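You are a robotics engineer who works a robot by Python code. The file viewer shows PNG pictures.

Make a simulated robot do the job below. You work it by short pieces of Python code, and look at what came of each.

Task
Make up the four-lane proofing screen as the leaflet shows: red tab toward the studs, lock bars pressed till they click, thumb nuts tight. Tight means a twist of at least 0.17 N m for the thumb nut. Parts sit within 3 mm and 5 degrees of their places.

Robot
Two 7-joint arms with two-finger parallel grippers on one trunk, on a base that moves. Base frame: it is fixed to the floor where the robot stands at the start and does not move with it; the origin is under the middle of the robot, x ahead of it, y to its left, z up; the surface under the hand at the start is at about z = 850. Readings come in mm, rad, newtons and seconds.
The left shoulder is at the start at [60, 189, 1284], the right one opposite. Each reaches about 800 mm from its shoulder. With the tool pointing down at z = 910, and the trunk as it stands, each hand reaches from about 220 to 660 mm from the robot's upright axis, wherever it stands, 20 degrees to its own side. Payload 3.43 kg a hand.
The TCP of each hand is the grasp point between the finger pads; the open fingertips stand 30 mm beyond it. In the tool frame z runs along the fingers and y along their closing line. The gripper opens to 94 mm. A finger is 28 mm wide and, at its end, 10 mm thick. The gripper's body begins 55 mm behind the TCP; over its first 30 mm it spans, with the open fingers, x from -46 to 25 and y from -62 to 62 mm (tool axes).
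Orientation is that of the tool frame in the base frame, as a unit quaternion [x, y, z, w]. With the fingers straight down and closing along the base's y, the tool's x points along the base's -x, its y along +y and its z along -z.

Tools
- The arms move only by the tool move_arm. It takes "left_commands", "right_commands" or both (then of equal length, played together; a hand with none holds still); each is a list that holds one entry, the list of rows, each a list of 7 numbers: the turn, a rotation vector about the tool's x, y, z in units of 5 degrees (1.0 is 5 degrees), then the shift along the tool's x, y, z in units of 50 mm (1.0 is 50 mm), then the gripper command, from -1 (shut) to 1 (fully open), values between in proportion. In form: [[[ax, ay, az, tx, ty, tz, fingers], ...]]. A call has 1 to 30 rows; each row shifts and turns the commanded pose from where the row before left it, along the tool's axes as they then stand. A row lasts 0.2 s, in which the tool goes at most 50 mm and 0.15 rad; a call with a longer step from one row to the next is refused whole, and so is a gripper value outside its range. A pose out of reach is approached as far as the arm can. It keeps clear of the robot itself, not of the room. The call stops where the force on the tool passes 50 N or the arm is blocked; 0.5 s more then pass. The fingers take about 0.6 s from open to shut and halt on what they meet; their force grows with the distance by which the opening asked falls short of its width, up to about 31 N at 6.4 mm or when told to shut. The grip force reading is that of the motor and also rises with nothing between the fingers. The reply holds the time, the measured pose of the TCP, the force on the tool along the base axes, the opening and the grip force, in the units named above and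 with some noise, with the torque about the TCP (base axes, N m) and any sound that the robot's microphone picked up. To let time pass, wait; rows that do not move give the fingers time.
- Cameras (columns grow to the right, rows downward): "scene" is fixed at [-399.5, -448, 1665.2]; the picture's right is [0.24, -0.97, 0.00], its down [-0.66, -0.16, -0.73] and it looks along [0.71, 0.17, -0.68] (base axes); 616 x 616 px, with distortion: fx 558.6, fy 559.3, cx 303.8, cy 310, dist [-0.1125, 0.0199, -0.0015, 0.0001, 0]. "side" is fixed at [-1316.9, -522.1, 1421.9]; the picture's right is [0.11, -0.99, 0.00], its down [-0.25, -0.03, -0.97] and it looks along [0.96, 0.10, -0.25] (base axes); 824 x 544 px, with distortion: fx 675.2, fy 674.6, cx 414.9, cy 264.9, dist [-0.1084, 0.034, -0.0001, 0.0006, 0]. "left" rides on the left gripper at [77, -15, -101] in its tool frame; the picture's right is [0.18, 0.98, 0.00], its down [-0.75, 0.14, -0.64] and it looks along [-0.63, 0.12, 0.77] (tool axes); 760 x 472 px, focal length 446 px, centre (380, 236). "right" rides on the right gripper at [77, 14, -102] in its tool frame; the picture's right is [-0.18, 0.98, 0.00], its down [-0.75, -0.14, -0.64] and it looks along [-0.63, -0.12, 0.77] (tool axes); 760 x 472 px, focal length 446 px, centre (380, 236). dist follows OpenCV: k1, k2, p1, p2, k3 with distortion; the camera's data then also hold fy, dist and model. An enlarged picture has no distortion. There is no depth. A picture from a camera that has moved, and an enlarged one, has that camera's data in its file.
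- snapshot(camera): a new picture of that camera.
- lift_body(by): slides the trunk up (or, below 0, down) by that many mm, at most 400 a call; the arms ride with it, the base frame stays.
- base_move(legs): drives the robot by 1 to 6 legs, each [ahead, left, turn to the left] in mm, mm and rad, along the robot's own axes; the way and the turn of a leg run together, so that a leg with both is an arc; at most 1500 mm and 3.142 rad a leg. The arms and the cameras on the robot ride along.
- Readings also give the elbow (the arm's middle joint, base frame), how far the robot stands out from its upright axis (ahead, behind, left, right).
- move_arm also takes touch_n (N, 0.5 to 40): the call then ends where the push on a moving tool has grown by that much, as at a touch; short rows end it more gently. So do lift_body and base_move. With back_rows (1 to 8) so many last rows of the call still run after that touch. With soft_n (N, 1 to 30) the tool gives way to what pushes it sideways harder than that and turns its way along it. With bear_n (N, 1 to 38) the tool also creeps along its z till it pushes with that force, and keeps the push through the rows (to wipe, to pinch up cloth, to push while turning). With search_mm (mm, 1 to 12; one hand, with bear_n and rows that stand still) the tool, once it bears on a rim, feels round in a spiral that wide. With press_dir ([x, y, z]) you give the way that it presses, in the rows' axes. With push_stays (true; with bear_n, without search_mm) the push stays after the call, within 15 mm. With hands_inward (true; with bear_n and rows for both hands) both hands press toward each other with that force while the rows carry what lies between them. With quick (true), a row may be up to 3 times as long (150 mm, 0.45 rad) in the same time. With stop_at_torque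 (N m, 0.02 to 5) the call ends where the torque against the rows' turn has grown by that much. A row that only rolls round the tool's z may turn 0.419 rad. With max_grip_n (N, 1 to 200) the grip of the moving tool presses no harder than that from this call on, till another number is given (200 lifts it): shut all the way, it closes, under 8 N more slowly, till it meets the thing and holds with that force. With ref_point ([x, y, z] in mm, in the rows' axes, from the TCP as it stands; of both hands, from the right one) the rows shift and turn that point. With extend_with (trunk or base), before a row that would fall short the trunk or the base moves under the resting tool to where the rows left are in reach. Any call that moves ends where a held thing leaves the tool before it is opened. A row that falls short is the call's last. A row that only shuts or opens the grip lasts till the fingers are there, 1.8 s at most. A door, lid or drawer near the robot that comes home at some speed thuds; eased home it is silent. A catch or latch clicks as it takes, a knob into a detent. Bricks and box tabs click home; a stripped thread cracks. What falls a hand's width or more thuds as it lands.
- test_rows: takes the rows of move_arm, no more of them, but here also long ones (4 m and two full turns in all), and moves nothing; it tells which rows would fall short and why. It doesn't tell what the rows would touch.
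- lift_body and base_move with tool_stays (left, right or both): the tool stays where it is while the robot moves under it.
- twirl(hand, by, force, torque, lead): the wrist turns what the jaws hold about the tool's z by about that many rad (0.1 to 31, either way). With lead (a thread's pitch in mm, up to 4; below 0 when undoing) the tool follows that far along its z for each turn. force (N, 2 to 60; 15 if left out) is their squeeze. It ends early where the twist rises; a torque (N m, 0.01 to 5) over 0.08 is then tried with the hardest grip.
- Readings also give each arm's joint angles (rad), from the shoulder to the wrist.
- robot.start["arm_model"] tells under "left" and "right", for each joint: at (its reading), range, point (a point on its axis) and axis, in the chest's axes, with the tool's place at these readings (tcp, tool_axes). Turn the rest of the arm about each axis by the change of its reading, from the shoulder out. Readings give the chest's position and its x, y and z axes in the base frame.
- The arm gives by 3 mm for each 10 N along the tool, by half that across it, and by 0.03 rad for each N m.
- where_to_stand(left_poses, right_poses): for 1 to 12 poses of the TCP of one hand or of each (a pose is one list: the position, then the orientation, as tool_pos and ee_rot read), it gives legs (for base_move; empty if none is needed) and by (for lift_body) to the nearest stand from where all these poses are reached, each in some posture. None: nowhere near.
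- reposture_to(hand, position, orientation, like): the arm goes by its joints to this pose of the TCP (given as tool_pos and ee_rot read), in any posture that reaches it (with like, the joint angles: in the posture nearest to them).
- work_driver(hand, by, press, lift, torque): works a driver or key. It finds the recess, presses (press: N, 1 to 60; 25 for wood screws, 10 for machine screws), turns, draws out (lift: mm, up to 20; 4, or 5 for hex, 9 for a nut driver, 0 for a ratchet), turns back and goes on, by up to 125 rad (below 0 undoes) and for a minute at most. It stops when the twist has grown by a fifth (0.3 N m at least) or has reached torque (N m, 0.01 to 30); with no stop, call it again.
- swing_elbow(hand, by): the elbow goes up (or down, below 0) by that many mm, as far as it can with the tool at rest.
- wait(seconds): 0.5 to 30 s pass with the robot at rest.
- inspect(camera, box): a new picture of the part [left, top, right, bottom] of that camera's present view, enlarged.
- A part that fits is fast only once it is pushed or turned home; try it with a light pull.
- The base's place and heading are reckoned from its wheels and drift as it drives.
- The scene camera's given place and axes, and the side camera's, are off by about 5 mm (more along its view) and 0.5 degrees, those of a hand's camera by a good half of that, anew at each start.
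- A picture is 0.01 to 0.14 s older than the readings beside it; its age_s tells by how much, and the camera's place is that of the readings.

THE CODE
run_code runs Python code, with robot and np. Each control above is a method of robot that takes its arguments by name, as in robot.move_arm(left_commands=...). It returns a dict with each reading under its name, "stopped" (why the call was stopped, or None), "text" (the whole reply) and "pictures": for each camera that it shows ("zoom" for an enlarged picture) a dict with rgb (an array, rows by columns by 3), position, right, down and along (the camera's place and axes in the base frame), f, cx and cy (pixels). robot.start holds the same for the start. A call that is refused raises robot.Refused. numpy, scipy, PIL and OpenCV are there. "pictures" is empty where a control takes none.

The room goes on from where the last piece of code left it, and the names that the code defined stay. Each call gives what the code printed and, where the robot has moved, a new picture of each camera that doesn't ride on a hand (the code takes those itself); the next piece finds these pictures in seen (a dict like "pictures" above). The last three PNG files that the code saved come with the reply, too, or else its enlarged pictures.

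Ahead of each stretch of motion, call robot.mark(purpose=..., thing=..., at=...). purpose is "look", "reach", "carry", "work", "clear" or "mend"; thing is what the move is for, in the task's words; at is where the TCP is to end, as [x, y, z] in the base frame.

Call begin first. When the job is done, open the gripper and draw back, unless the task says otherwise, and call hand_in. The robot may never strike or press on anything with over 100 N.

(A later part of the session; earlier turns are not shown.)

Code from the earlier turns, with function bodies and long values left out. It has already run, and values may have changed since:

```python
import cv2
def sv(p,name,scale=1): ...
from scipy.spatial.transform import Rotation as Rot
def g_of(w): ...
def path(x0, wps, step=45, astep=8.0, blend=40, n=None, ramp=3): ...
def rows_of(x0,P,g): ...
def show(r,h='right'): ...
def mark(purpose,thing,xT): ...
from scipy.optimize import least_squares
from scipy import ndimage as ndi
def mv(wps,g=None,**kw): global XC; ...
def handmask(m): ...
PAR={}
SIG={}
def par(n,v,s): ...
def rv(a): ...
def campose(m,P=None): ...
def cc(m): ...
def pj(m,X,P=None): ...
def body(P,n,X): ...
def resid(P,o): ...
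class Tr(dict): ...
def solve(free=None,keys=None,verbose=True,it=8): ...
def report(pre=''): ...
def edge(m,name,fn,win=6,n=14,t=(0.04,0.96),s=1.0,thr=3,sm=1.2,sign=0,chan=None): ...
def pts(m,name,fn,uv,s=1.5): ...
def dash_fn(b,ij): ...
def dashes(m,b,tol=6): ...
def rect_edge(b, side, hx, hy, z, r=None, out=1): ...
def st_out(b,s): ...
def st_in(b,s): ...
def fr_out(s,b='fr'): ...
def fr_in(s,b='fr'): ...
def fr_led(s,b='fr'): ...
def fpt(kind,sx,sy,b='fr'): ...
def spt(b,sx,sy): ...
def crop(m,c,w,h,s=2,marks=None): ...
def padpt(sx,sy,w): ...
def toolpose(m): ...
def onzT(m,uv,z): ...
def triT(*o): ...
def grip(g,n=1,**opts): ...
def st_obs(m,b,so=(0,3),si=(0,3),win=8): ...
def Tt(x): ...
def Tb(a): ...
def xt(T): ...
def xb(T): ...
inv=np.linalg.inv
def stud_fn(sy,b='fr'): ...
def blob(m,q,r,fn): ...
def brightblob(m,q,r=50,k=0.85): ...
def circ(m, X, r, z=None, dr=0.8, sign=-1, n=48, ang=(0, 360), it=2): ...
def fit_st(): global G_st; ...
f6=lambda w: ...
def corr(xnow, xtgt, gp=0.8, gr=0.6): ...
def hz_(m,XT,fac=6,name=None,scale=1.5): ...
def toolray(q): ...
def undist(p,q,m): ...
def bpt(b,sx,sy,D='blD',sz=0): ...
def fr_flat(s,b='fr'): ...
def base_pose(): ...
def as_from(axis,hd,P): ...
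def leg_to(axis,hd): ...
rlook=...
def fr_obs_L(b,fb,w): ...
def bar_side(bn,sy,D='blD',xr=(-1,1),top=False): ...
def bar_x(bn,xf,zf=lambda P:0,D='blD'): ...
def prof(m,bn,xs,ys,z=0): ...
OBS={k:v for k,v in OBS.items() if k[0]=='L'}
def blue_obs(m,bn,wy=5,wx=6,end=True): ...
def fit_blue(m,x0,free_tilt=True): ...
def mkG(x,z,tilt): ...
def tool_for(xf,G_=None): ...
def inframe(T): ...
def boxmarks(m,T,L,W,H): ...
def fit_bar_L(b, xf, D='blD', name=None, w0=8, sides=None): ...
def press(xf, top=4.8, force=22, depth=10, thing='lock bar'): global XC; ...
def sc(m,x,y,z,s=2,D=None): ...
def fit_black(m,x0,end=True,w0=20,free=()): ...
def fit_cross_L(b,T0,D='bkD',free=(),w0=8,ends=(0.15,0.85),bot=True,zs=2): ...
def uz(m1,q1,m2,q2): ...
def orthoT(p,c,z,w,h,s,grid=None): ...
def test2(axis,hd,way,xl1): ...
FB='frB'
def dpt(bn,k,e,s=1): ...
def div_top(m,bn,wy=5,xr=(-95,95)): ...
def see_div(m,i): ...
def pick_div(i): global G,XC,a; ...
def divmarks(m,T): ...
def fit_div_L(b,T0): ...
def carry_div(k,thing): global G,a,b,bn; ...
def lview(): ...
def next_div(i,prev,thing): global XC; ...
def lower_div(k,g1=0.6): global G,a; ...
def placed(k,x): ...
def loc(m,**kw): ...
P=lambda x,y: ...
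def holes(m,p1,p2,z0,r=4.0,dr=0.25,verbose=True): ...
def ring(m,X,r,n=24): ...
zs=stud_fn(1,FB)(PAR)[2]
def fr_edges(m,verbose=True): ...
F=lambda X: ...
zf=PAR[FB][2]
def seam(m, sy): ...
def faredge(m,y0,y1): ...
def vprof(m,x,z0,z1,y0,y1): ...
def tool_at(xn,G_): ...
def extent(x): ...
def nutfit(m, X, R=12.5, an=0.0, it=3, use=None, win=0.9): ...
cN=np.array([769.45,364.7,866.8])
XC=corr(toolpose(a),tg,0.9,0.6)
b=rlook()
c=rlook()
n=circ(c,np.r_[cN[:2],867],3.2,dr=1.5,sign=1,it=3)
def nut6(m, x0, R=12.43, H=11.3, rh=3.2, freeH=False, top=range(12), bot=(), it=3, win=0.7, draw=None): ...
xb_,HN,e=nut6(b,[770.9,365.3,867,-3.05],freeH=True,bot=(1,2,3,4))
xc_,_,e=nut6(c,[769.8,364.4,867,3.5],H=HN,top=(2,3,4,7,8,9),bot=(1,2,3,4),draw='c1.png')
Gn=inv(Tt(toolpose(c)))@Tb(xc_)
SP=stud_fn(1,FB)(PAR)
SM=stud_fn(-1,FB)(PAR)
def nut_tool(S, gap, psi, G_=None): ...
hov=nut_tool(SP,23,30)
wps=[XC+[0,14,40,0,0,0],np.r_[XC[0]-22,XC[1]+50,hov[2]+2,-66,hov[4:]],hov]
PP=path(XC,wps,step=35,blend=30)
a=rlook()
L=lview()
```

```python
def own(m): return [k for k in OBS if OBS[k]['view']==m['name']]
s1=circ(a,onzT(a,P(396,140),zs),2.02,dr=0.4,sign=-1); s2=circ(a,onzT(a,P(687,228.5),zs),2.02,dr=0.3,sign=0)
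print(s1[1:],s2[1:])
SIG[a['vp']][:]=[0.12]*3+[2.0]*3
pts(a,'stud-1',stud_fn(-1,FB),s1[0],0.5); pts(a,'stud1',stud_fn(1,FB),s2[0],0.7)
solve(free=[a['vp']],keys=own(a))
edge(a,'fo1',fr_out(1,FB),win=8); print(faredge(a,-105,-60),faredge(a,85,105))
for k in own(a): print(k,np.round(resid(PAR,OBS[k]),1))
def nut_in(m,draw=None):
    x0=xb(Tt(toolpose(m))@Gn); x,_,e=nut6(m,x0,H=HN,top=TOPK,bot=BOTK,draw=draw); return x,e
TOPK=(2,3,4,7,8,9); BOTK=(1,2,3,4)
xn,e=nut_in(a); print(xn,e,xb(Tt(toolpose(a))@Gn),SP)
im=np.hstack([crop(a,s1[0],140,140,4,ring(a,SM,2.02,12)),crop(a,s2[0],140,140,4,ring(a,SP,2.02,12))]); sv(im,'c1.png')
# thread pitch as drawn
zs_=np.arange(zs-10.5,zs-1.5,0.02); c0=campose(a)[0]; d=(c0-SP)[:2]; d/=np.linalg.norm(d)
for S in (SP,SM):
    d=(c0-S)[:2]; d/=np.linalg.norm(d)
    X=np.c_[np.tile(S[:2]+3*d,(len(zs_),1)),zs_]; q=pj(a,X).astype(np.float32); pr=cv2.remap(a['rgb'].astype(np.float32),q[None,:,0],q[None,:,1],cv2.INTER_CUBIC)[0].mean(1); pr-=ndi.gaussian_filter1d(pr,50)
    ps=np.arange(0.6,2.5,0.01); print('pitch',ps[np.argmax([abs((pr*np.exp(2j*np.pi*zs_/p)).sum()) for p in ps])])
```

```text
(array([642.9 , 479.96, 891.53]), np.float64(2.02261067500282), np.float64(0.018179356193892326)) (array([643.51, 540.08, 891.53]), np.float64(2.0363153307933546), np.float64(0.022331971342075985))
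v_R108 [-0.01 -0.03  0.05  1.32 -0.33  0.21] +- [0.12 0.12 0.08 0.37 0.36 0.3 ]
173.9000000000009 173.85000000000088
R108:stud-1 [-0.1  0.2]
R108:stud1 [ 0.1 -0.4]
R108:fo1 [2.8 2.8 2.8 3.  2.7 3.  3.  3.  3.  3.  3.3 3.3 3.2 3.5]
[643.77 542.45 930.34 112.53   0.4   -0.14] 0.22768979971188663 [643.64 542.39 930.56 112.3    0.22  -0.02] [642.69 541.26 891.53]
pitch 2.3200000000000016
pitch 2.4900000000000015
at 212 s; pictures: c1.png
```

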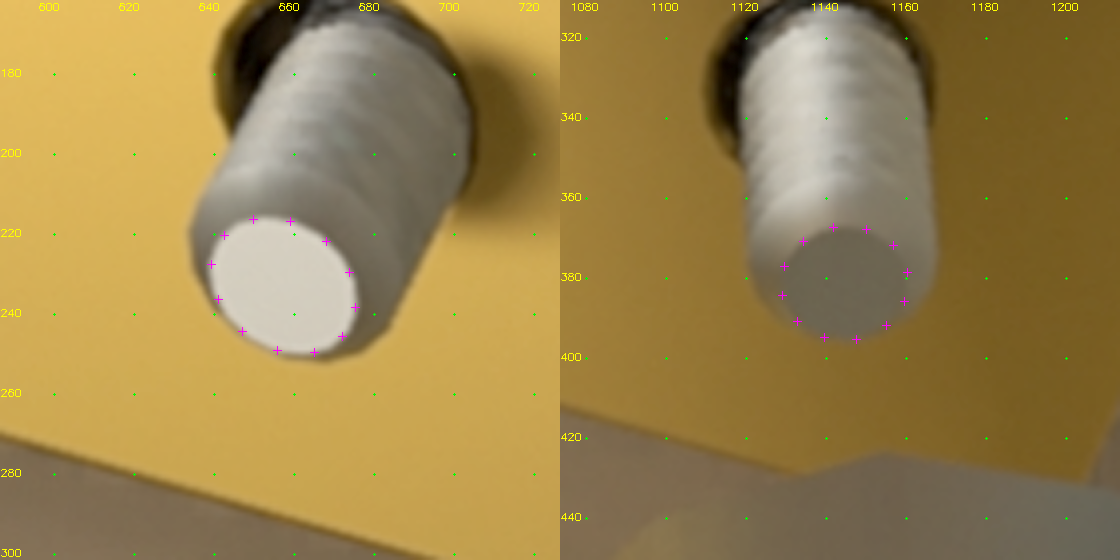

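```python
A6=a
def patch(m,X,h=8,res=0.1):
    g=np.arange(-h,h+1e-6,res); Gd=X+np.stack(np.broadcast_arrays(g[None,:],g[:,None],0.),-1)
    q=pj(m,Gd).astype(np.float32); H,W=m['rgb'].shape[:2]
    if q[...,0].min()<0 or q[...,1].min()<0 or q[...,0].max()>W-1 or q[...,1].max()>H-1: return None
    return cv2.remap(m['rgb'].astype(np.float32),q[...,0],q[...,1],cv2.INTER_LINEAR)
def track(ref,m,LM,h=3.0,srch=4.0,thr=0.85):
    SIG[m['vp']][:]=[0.12]*3+[2.0]*3
    for it in range(2):
        for i,X in enumerate(LM):
            OBS.pop(m['name']+':lm%d'%i,None)
            A=patch(ref,X,h); B=patch(m,X,h+srch)
            if A is None or B is None: continue
            R=cv2.matchTemplate(B,A,cv2.TM_CCOEFF_NORMED); _,sc_,_,l=cv2.minMaxLoc(R)
            if sc_>thr: pts(m,'lm%d'%i,(lambda X:(lambda P:X))(X),pj(m,X+np.r_[np.array(l)*0.1-srch,0]),0.8)
        if own(m): solve(free=[m['vp']],keys=own(m),verbose=False)
        srch=1.5
    print(m['name'],PAR[m['vp']],[(k.split(':')[1],np.round(resid(PAR,OBS[k]),1).tolist()) for k in own(m)])
LM=[SM,onzT(a,P(331,155),zf+7.4),onzT(a,P(336,37),zf+7.4),onzT(a,P(438,247),zf+7.4),onzT(a,P(1031,338),zf),onzT(a,P(957,315),zf),onzT(a,P(1015,243),zf+3.6)]
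tg=nut_tool(SP,2.5,30)
XC=corr(toolpose(a),tg,0.7,0.6)
r=mv([tg+[0,0,8,0,0,0],tg],blend=5,opts=dict(touch_n=3))
b=rlook(); track(A6,b,LM); print(toolpose(b)); xn,e=nut_in(b); print(xn-np.r_[SP,0,0,0],e,xb(Tt(toolpose(b))@Gn)-np.r_[SP,0,0,0]); sv(b['rgb'],'a.png',0.6)
L=lview(); zz=hz_(L,np.array([642,525,895.]),6,'z1.png')
```

```text
stop: None | x [637.02 536.2  930.    30.41   4.44  -0.53] w 22.5 gf 31.0 F [0.19 0.5  0.3 ] M [ 0.01  0.01 -0.01] t 213.7
   right joints allow a turn about the tool's z of: [2.793, -3.142]
   meas-cmd [ 0.12 -1.29  0.73  0.41  0.23  0.06]
R110 [-0.   -0.01  0.03  0.1  -0.14  1.74] [('lm0', [0.1, -0.2]), ('lm1', [-0.1, -0.3]), ('lm2', [0.0, 0.7]), ('lm3', [-0.1, -0.1]), ('lm4', [-0.3, 0.2]), ('lm5', [-0.2, 0.2]), ('lm6', [0.5, -0.5])]
[637.07 536.88 930.07  30.33   4.6   -0.47]
[  0.42  -0.49  19.12 112.9   -0.24  -0.14] 0.1944839621991563 [  0.28  -0.55  19.34 112.81  -0.4    0.07]
at 214 s; pictures: scene, side, a.png, z1.png
```

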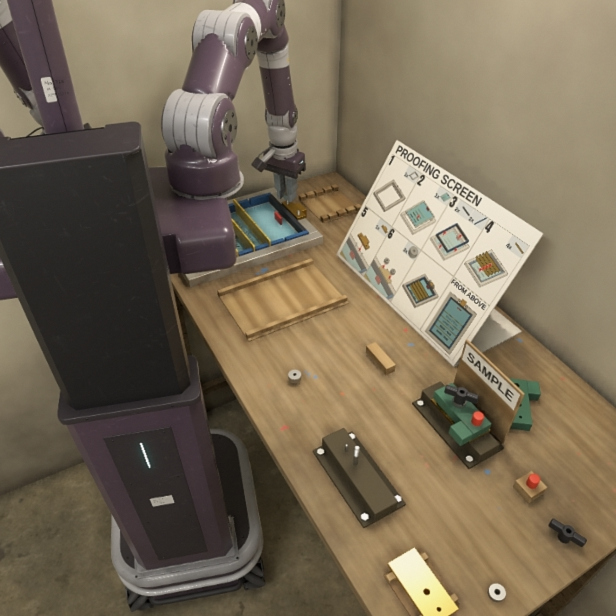

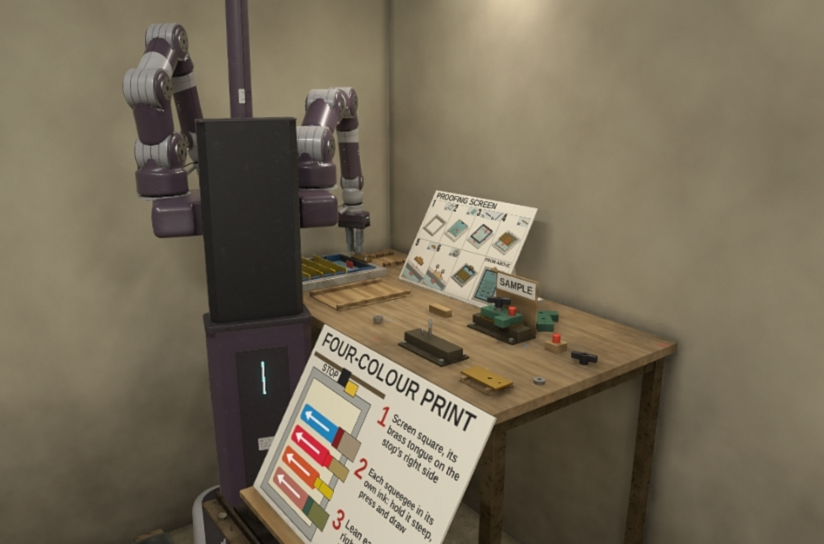

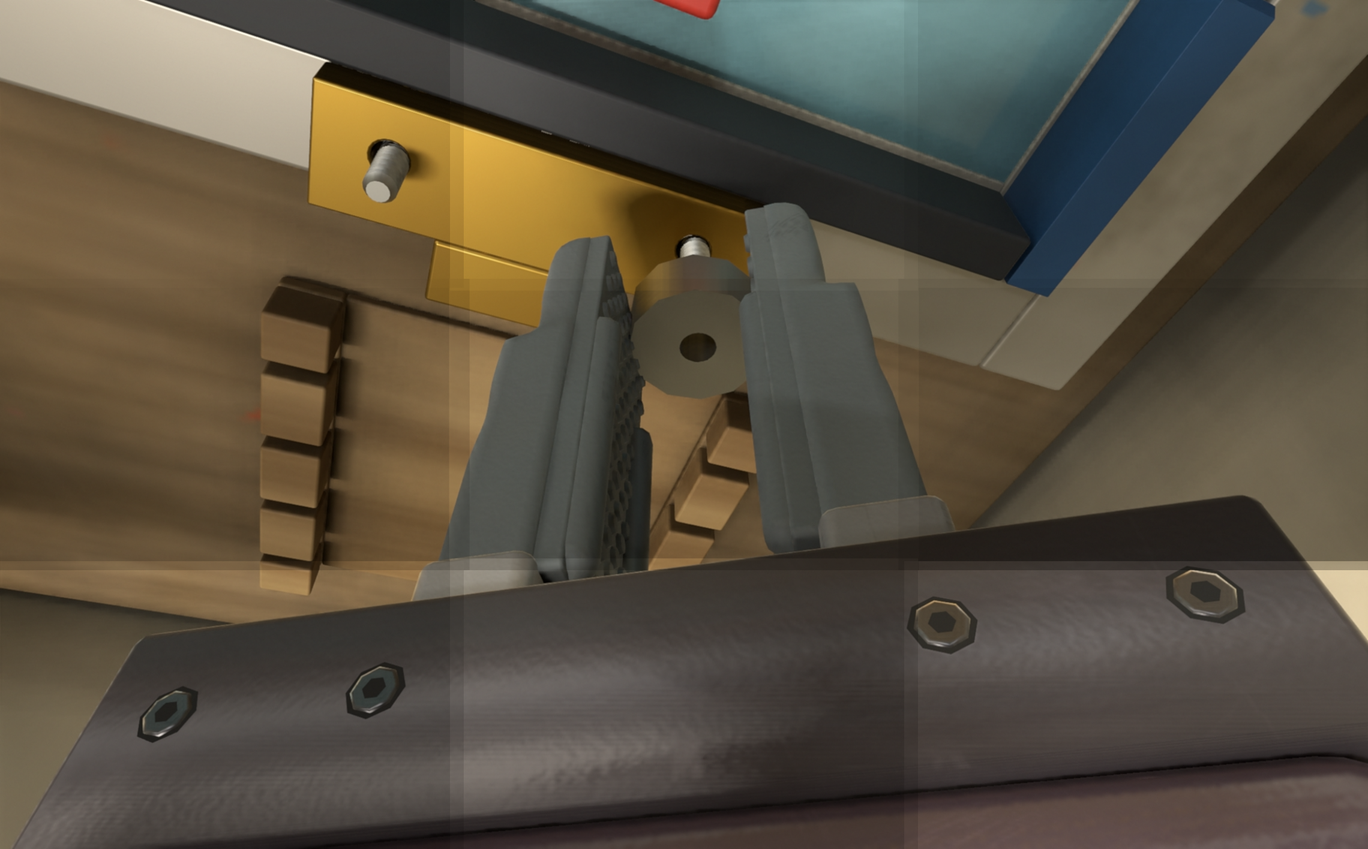

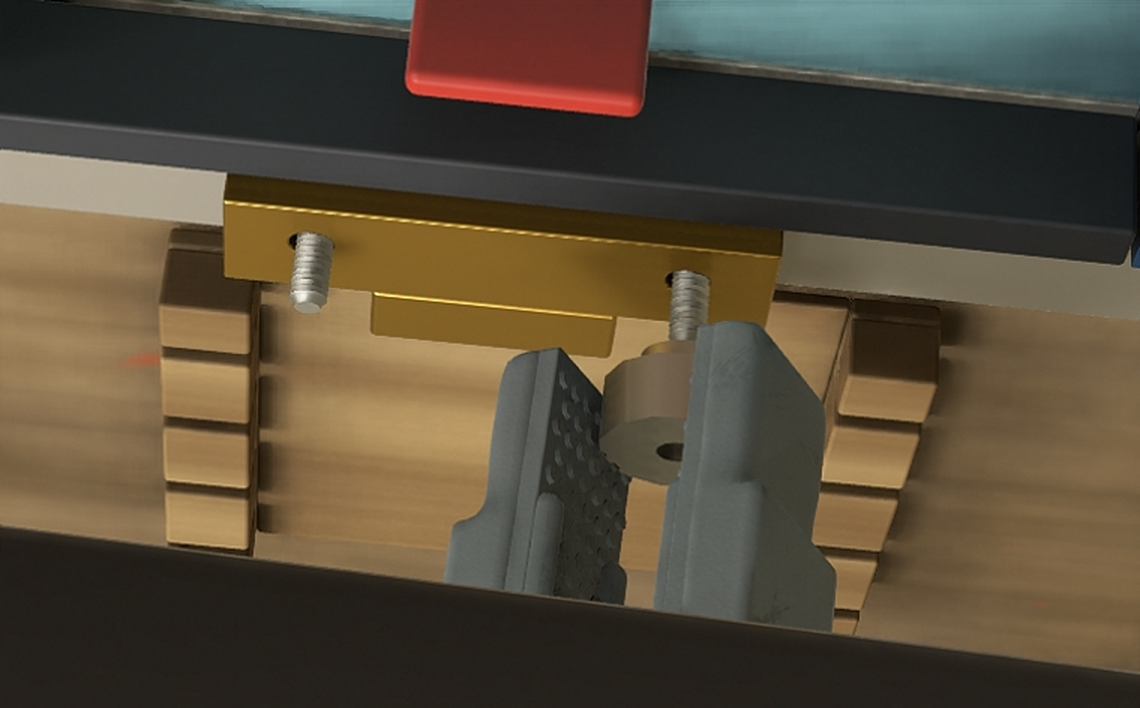

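```python
def nut_state(m,S,ref=None,lm=None):
    track(ref or A6,m,LM if lm is None else lm); xn,e=nut_in(m); print('tool',toolpose(m),'\nnut-stud',xn-np.r_[S,0,0,0],round(e,2),'\n  as held',xb(Tt(toolpose(m))@Gn)-np.r_[S,0,0,0]); return xn
t1=nut_tool(SP,1.2,30.3); t2=nut_tool(SP,-6,30.3)
XC=corr(toolpose(b),t1,0.85,0.5)
r=mv([t1,t2],step=1.5,blend=0.5,ramp=1,opts=dict(touch_n=3))
b=rlook(); xn=nut_state(b,SP); sv(crop(b,pj(b,SP),900,600,1.3),'a.png')
L=lview(); zz=hz_(L,np.array([642,525,895.]),6,'z1.png')
```

```text
stop: stopped in row 4 (right hand): the force on the tool changed by as much as was asked; the commanded pose now lies on the row's line, as far along as the tool got | x [636.8  536.41 927.8   30.41   4.2   -0.61] w 22.5 gf 30.8 F [-0.87  0.54 -0.5 ] M [ 0.04  0.03 -0.02] t 215.1
   right joints allow a turn about the tool's z of: [2.793, -3.142] / stopped in row 4 (right hand): the force on the tool changed by as much as was asked; the commanded pose now lies on the row's line, as far along as the tool got
   meas-cmd [-0.12 -1.06  7.03  0.11 -0.01 -0.02]
R112 [ 0.02 -0.05  0.03  0.09  0.27  1.42] [('lm0', [0.2, -0.8]), ('lm1', [-0.1, -0.7]), ('lm2', [-0.1, 1.3]), ('lm3', [-0.1, 0.3]), ('lm4', [0.4, 0.1]), ('lm5', [-0.1, -0.1]), ('lm6', [-0.1, -0.0])]
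tool [636.76 537.02 927.61  30.34   4.29  -0.53] 
nut-stud [ -0.04  -0.4   16.7  113.07   0.07  -0.12] 0.23 
  as held [ -0.12  -0.44  16.85 112.82  -0.09   0.05]
at 215 s; pictures: scene, side, a.png, z1.png
```

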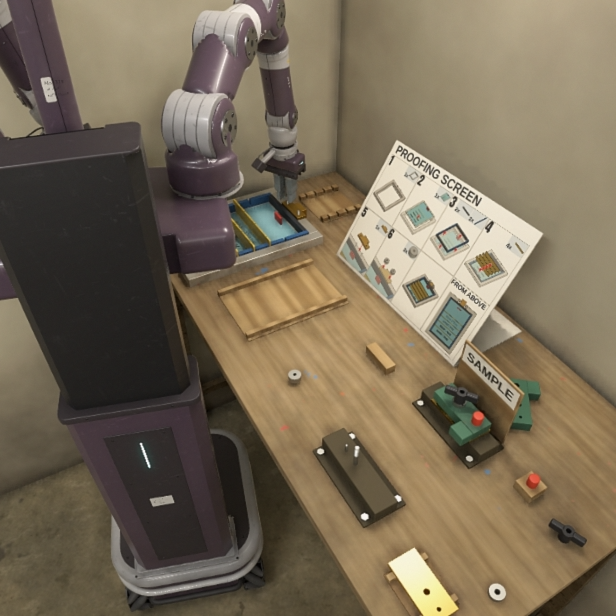

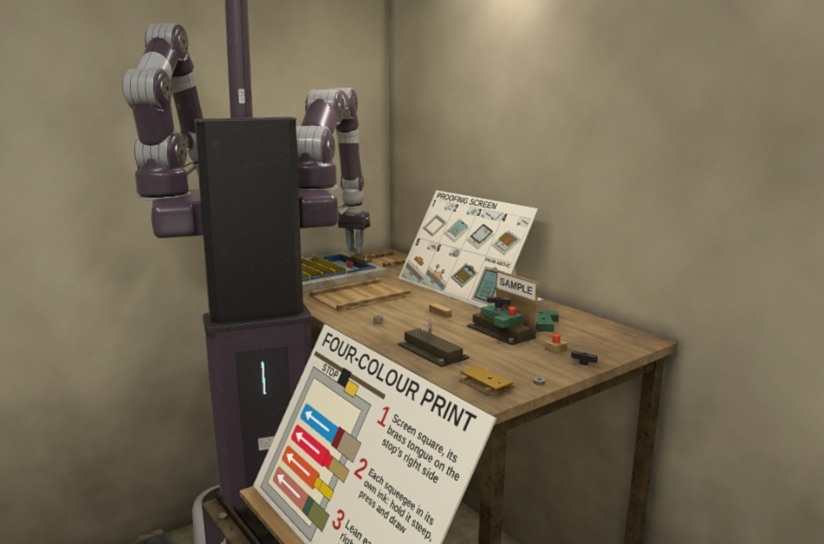

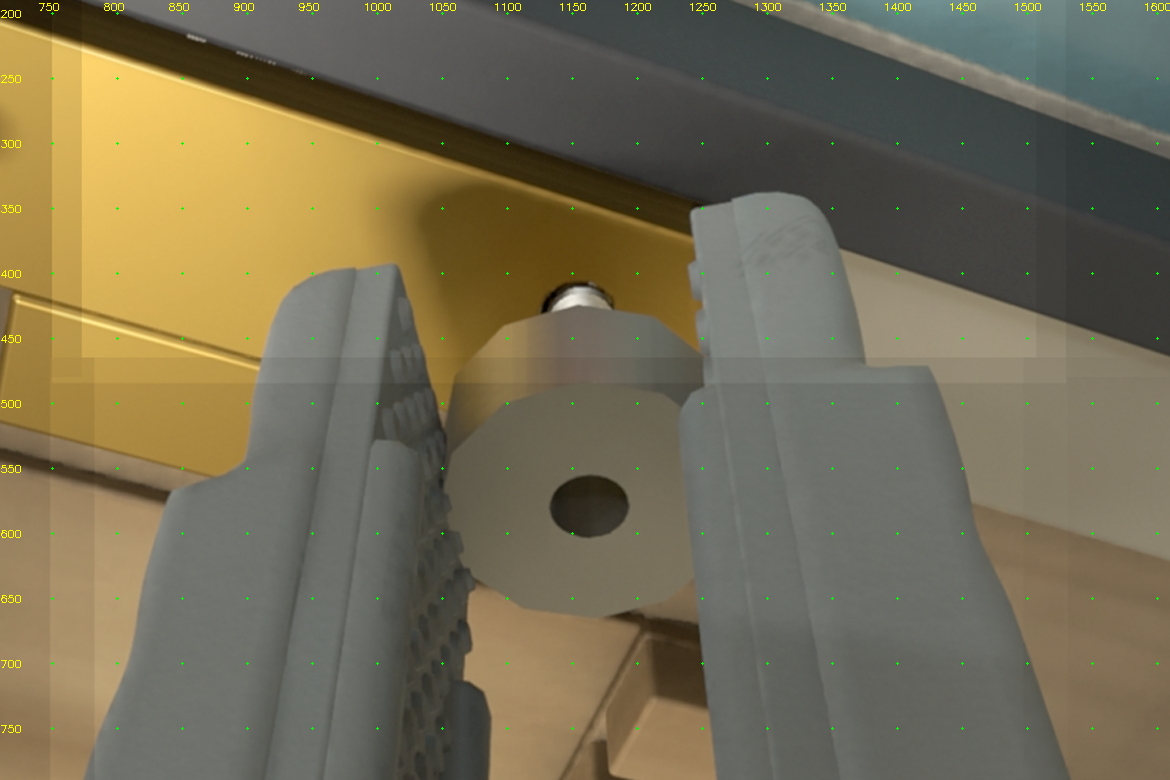

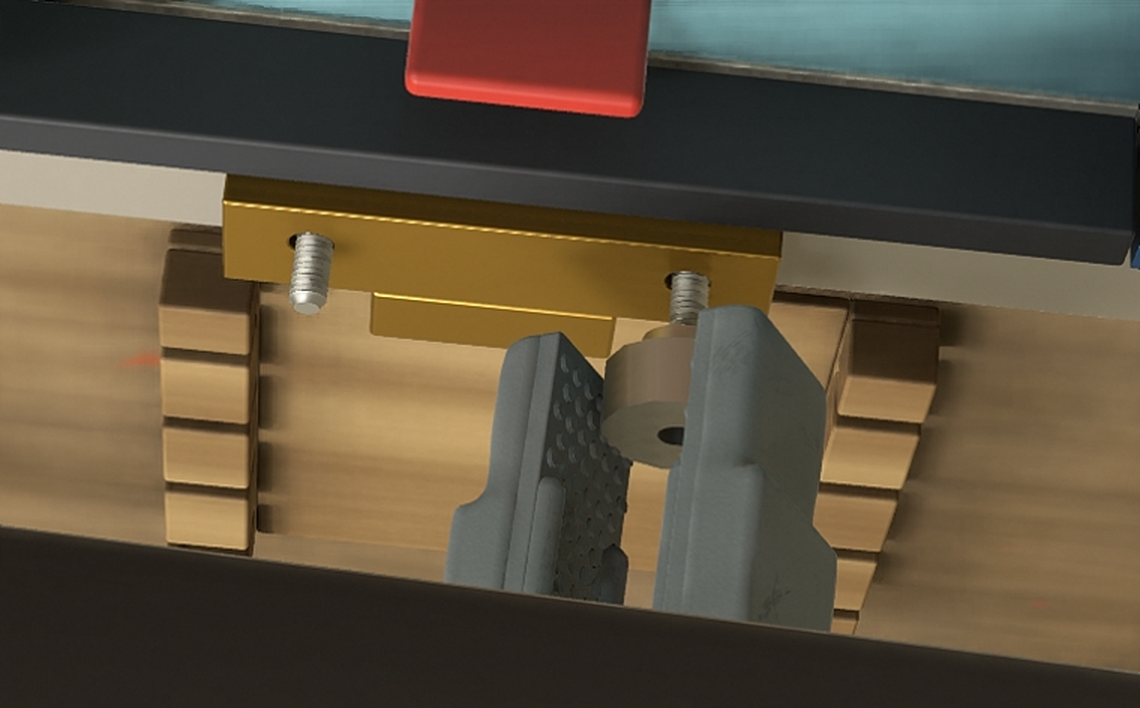

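```python
x0=toolpose(b); T0=Tt(x0); cn=(T0@Gn)[:3,3]
def about(T,c,deg):
    R=np.eye(4); R[:3,:3]=Rot.from_euler('z',deg,degrees=True).as_matrix(); R[:3,3]=c-R[:3,:3]@c; return R@T
w=np.array([min(1,(k+1)/3,(19-k)/3) for k in range(19)]); angs=-120*np.cumsum(w)/w.sum()
PP=[xt(about(T0,cn,d)) for d in angs]; rows=rows_of(x0,PP,-1)
print(robot.test_rows(right_commands=[rows])['text'])
mark('work','thumb nut',PP[-1])
r=robot.move_arm(right_commands=[rows],bear_n=4,press_dir=[float(q) for q in -T0[2,:3]],stop_at_torque=0.15); show(r)
b=rlook(); sv(b['rgb'],'a.png',0.6); xn=nut_state(b,SP)
L=lview(); zz=hz_(L,np.array([642,525,895.]),6,'z1.png')
```

```text
every row is in reach
stop: None | x [643.06 545.61 920.6  -89.68   4.15  -0.2 ] w 22.5 gf 30.9 F [ 0.16 -2.61  3.1 ] M [-0.01 -0.02  0.03] t 219.3
   right joints allow a turn about the tool's z of: [0.524, -5.411]
R114 [0. 0. 0. 0. 0. 0.] []
tool [642.41 547.43 920.17 -89.75   4.32  -0.18] 
nut-stud [-0.04 -0.74  9.35 -7.17 -0.11  0.11] 0.02 
  as held [-0.03 -0.77  9.41 -7.29 -0.17  0.39]
at 219 s; pictures: scene, side, a.png, z1.png
```

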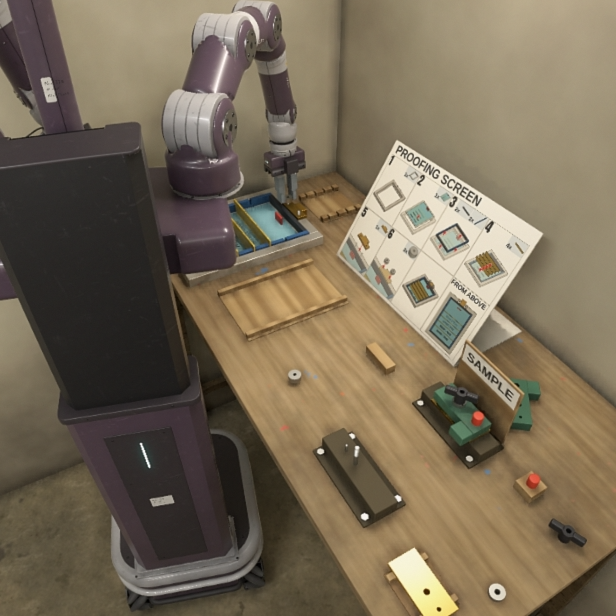

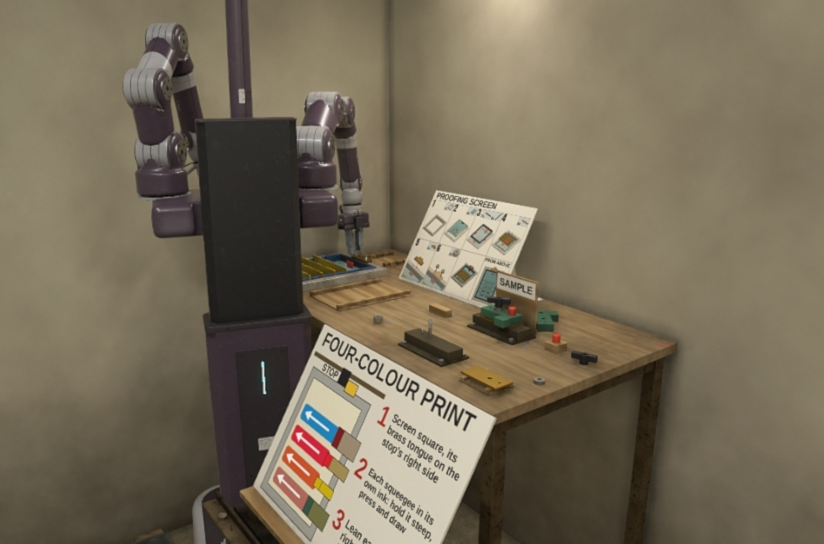

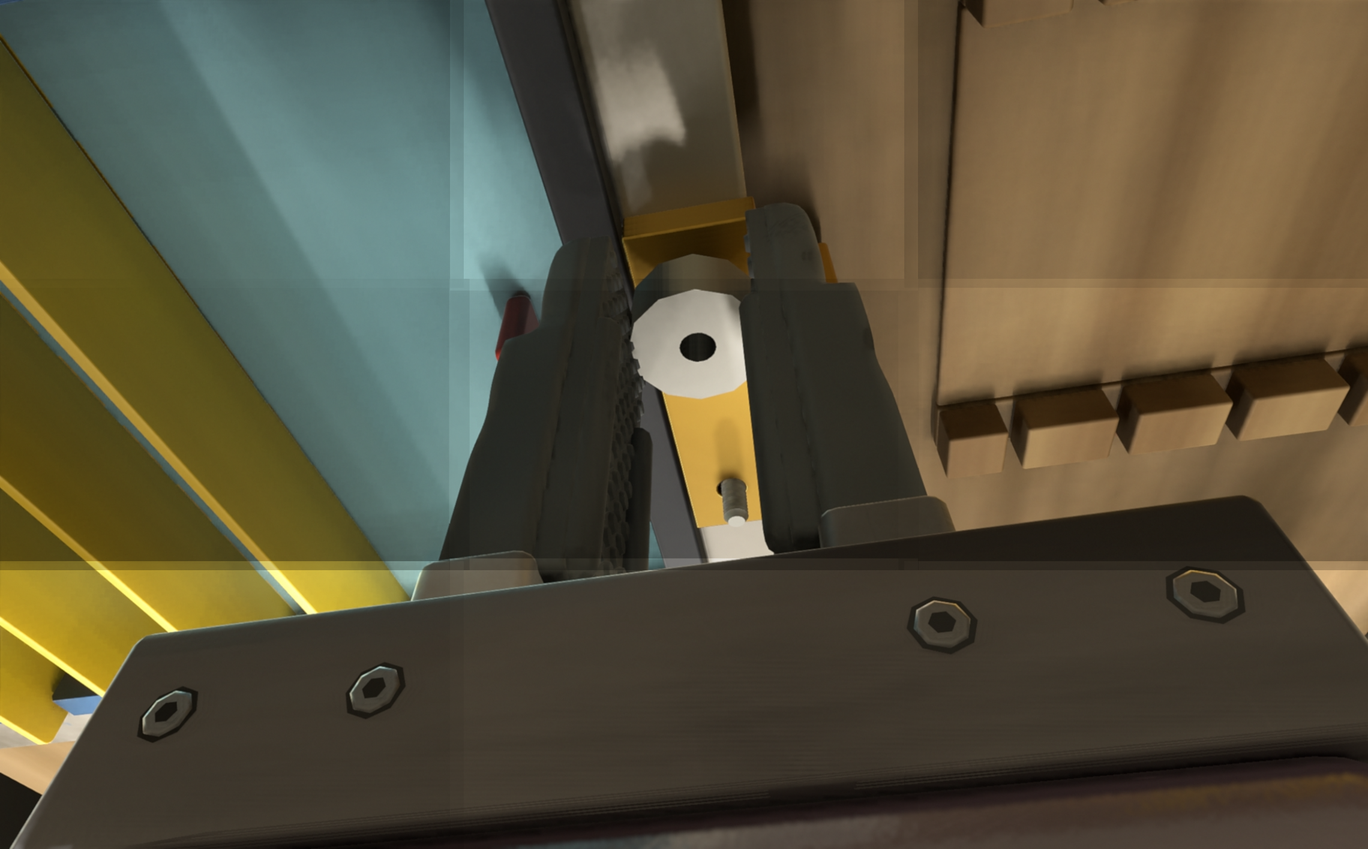

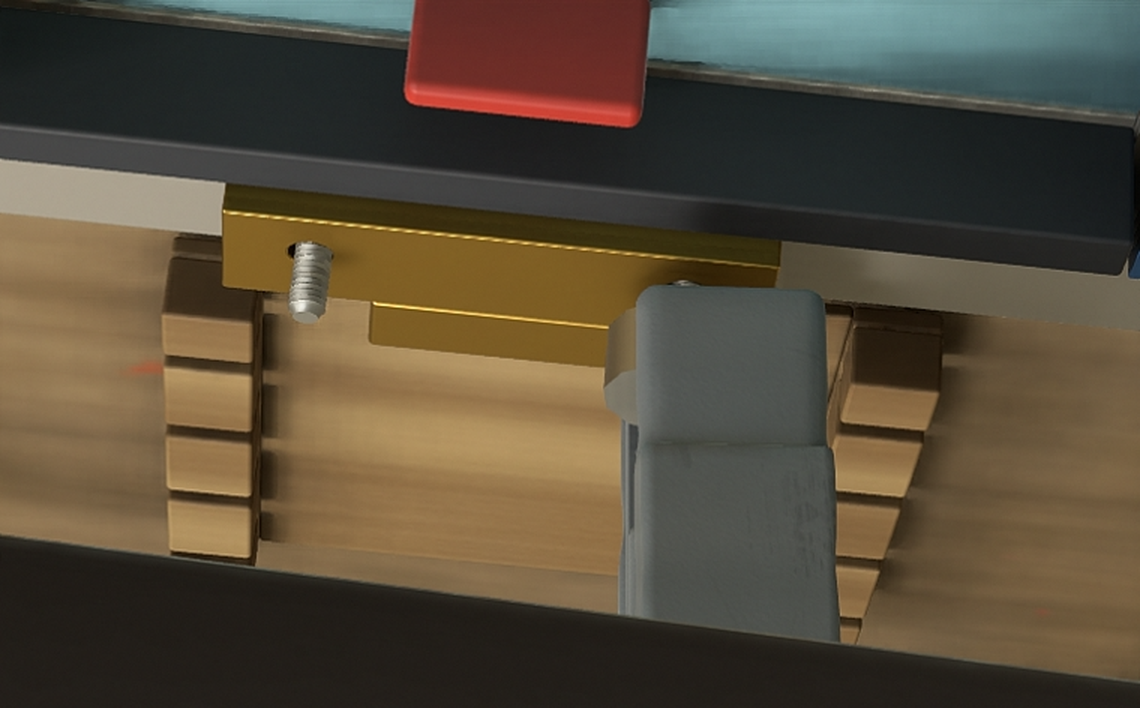

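```python
s1=circ(b,onzT(b,P(737,521),zs),2.02,dr=0.5,sign=-1,ang=(0,180)); print(s1[1:],SM)
# view offset: nut on the stud's axis fixes u,v; other stud's tip fixes z
dxy=SP[:2]-xn[:2]; best=min(np.arange(-3,3,0.05),key=lambda dz:np.linalg.norm(onzT(b,s1[0],zs-dz)[:2]+dxy-SM[:2])); print(dxy,best,onzT(b,s1[0],zs-best)[:2]+dxy-SM[:2])
zN=xn[2]+best; print('nut top over stud tip',zN-zs)
x0=toolpose(b)+np.r_[dxy,best,0,0,0]+[0,0.35,-0.9,0,0,0]
xe=np.array([SP[0],SP[1],zN+20.5,30,0,0])
ps=[-87,-81,-73,-65,-57,-40,-18,4,21,30]; fs=[0.15,0.4,0.65,0.88,1,1,1,1,1,1]
p0=(inv(Tt(x0))@np.r_[SP[:2],zN,1])[:3]; PP=[]
for p_,f_ in zip(ps,fs):
    x=np.r_[0,0,0,p_,x0[4:]*(1-f_)]; pl=p0*(1-f_)+f_*np.array([0,0,20.5]); x[:3]=np.r_[SP[:2],zN]-Tt(x)[:3,:3]@pl; PP.append(x)
rows=rows_of(x0,PP,g_of(34)); rows=[[0.0 if abs(q)<1e-6 else q for q in row] for row in rows]
print(np.round(rows,3)); print(robot.test_rows(right_commands=[rows])['text'])
mark('work','thumb nut',xe)
r=grip(g_of(34))
r=robot.move_arm(right_commands=[rows]); show(r); XC=xe.copy()
c=rlook(); sv(c['rgb'],'a.png',0.6); track(A6,c,LM); print(toolpose(c)-xe)
xn2,_,e=nut6(c,np.r_[SP[:2],zN,113],H=HN,top=(1,2,3,4,5,6,7,8,9),bot=BOTK); print(xn2-np.r_[SP,0,0,0],e,(inv(Tt(toolpose(c)))@np.r_[xn2[:3],1])[:3])
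L=lview(); zz=hz_(L,np.array([642,525,895.]),6,'z1.png')
```

```text
(array([641.83, 479.24, 891.53]), np.float64(2.004001080210236), np.float64(0.0036592537515245382)) [642.22 481.28 891.53]
[0.04 0.74] -1.050000000000007 [-0.24 -0.01]
nut top over stud tip 8.296218223314895
[[-0.03  0.13 -0.55 -0.02 -0.01 -0.01 -0.28]
 [-0.06  0.22 -1.2  -0.04 -0.01 -0.01 -0.28]
 [-0.05  0.22 -1.6  -0.04 -0.01 -0.01 -0.28]
 [-0.02  0.2  -1.6  -0.03 -0.   -0.01 -0.28]
 [-0.    0.1  -1.6  -0.02  0.   -0.   -0.28]
 [ 0.    0.   -3.4   0.    0.    0.   -0.28]
 [ 0.    0.   -4.4   0.    0.    0.   -0.28]
 [ 0.    0.   -4.4   0.    0.    0.   -0.28]
 [ 0.    0.   -3.4   0.    0.    0.   -0.28]
 [ 0.    0.   -1.8   0.    0.    0.   -0.28]]
every row is in reach
stop: None | x [641.8  549.24 920.2  -89.68   4.3   -0.27] w 34.4 gf 0.0 F [ 0.08 -0.21  0.1 ] M [ 0.04 -0.01 -0.02] t 220.7
   right joints allow a turn about the tool's z of: [0.524, -5.411]
stop: None | x [642.91 541.78 921.2   29.98  -0.13  -0.1 ] w 34.4 gf 0.0 F [-0.19 -0.5  -0.7 ] M [ 0.01 -0.05  0.03] t 223.1
   right joints allow a turn about the tool's z of: [2.793, -3.142]
R116 [-0.    0.05 -0.11  1.49 -0.94 -0.35] [('lm0', [1.4, 0.6]), ('lm1', [0.2, 0.2]), ('lm2', [-1.1, -1.3]), ('lm3', [0.1, 0.1]), ('lm4', [0.9, 1.0]), ('lm5', [-1.6, -0.5]), ('lm6', [-0.2, -0.1])]
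[ 0.25  1.63  0.06 -0.19 -0.01  0.06]
[ -0.82  -0.24   9.01 112.94   0.22   0.18] 0.14444550835000763 [ 1.85 -1.07 19.85]
at 223 s; pictures: scene, side, a.png, z1.png
```

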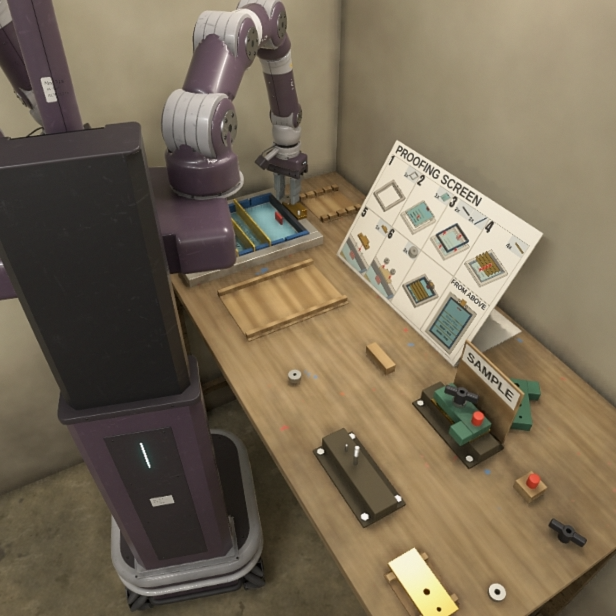

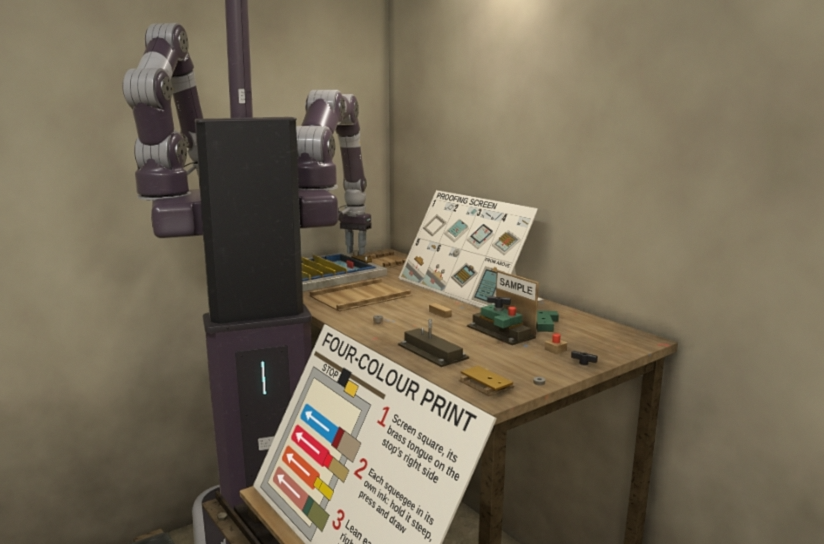

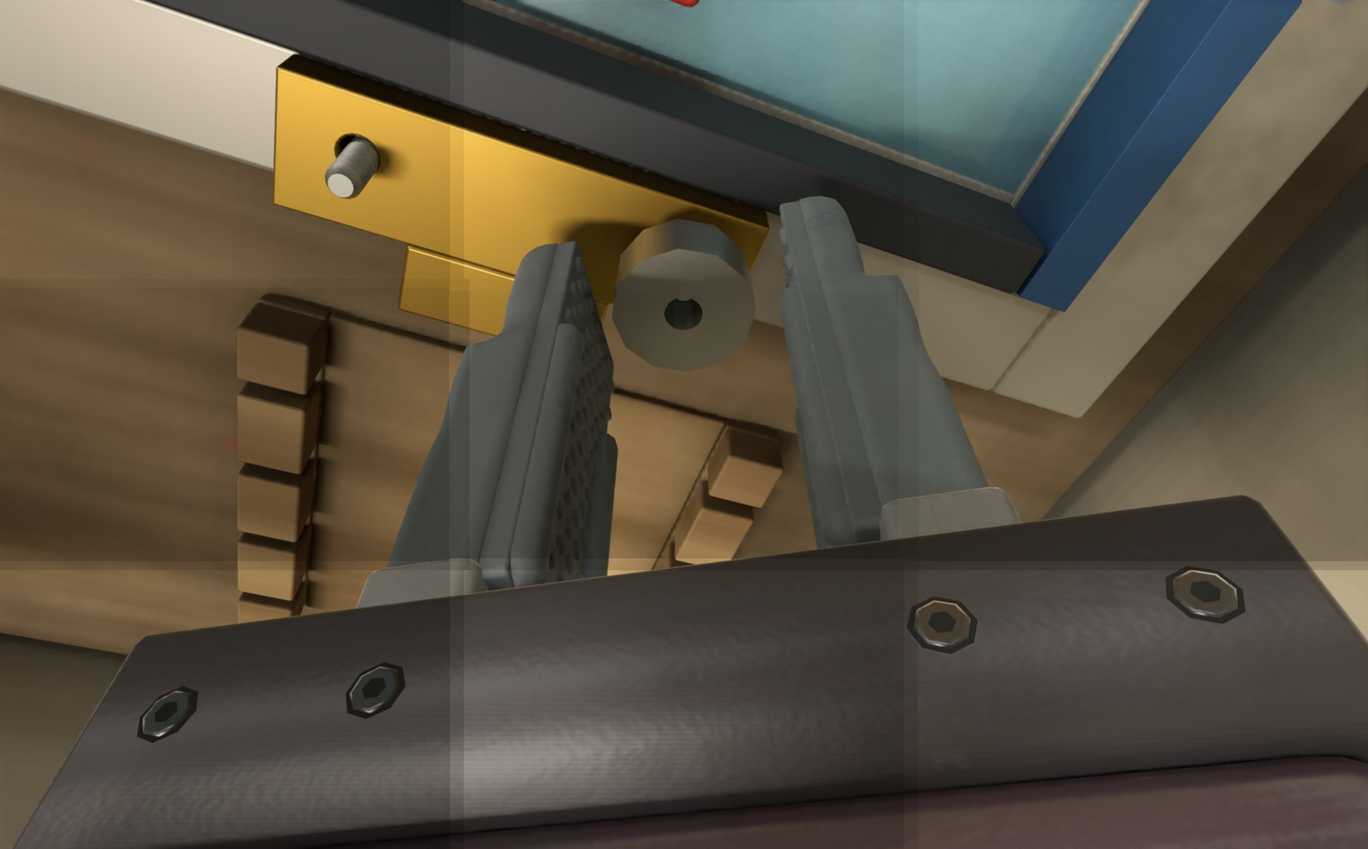

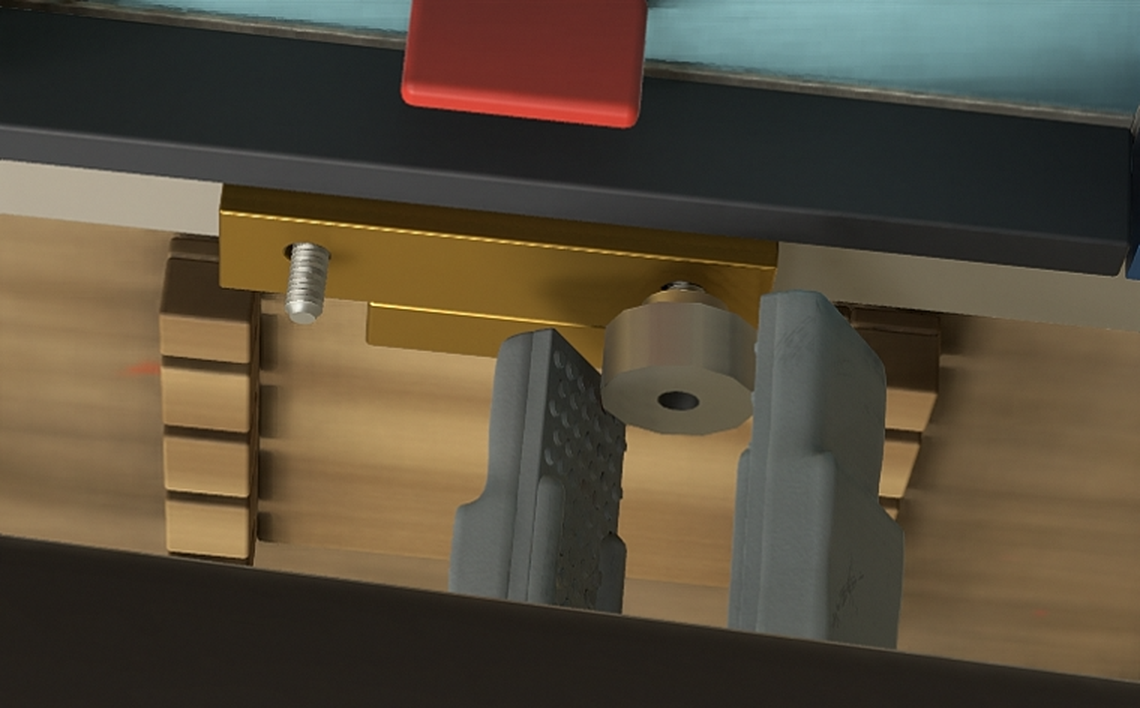

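```python
xe=np.array([SP[0]-0.2,SP[1]-0.05,toolpose(c)[2]-0.3,29.8,0,0])
XC=corr(toolpose(c),xe,0.8,0.0)
r=mv([xe],g=g_of(29),step=1.0,ramp=1)
c=rlook(); track(A6,c,LM); d=toolpose(c)-xe; print(d)
if np.hypot(*d[:2])<0.8:
    r=robot.twirl(hand='right',by=25,force=15,torque=0.25,lead=1.0); show(r); print(r['text'])
    c=rlook()
sv(c['rgb'],'a.png',0.6)
L=lview(); zz=hz_(L,np.array([642,525,895.]),6,'z1.png')
```

```text
stop: None | x [642.24 538.86 921.5   29.98  -0.06   0.36] w 28.4 gf 0.1 F [-0.19 -0.64 -0.7 ] M [-0.01  0.02  0.  ] t 224.2
   right joints allow a turn about the tool's z of: [2.793, -3.142]
   meas-cmd [-0.26 -2.35  1.42  0.18 -0.06  0.36]
R118 [-0.01 -0.03  0.19  1.6  -1.08  1.22] [('lm0', [0.6, -0.1]), ('lm1', [0.3, 0.8]), ('lm2', [-0.8, -0.8]), ('lm3', [0.3, 0.7]), ('lm4', [0.8, 0.1]), ('lm5', [-0.6, -0.3]), ('lm6', [-0.5, -0.2])]
[-0.16 -0.24  0.63  0.26  0.09  0.41]
stop: the twist at the wrist rose to the torque asked for | x [641.91 540.12 917.    58.14   0.21   0.25] w 38.2 gf 0.1 F [-0.35 -0.22 -0.2 ] M [ 0.   -0.04  0.  ] t 272.7
   fingers rolled: 18.274 / strokes: 9 / stopped: the twist at the wrist rose to the torque asked for
clock: 272.7
left_tool_pos: [499.4, 219.7, 1109.5]
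left_ee_rot: [0.43, 0.889, -0.068, 0.142]
left_wrist_force: [-0.8, 0.3, 0.4]
left_mean force: [-0.13, -0.18, -0.22]
left_torque: [-0.03, 0.02, -0.02]
left_width: 94.1
left_gripper_force: 0.0
left_joint angles: [-0.452, -0.272, 0.859, 2.182, 0.972, 0.3, -1.827]
left_elbow: [324.1, 270.2, 1545.7]
right_tool_pos: [832.8, -101.1, 917.0]
right_ee_rot: [-0.097, 0.995, -0.002, 0.002]
right_wrist_force: [-0.4, 0.1, -0.2]
right_mean force: [0.35, -1.03, 0.07]
right_torque: [-0.03, -0.03, 0.0]
right_width: 38.2
right_gripper_force: 0.1
right_joint angles: [0.525, 0.88, 0.583, 1.309, -0.012, 0.365, -0.257]
right_elbow: [699.1, -88.6, 1361.1]
trunk travel left (down, up): [-851.0, 139.0]
robot x, y, heading: [281.6, 72.7, 0.449]
stands out: [473.0, 245.0, 279.0, 451.0]
chest position: [283.2, 74.0, 1278.4]
chest axes: [[0.9, 0.436, -0.0012], [-0.436, 0.9, 0.0009], [0.0015, -0.0003, 1.0]]
fingers rolled: 18.274
strokes: 9
stopped: the twist at the wrist rose to the torque asked for
at 273 s; pictures: scene, side, a.png, z1.png
```

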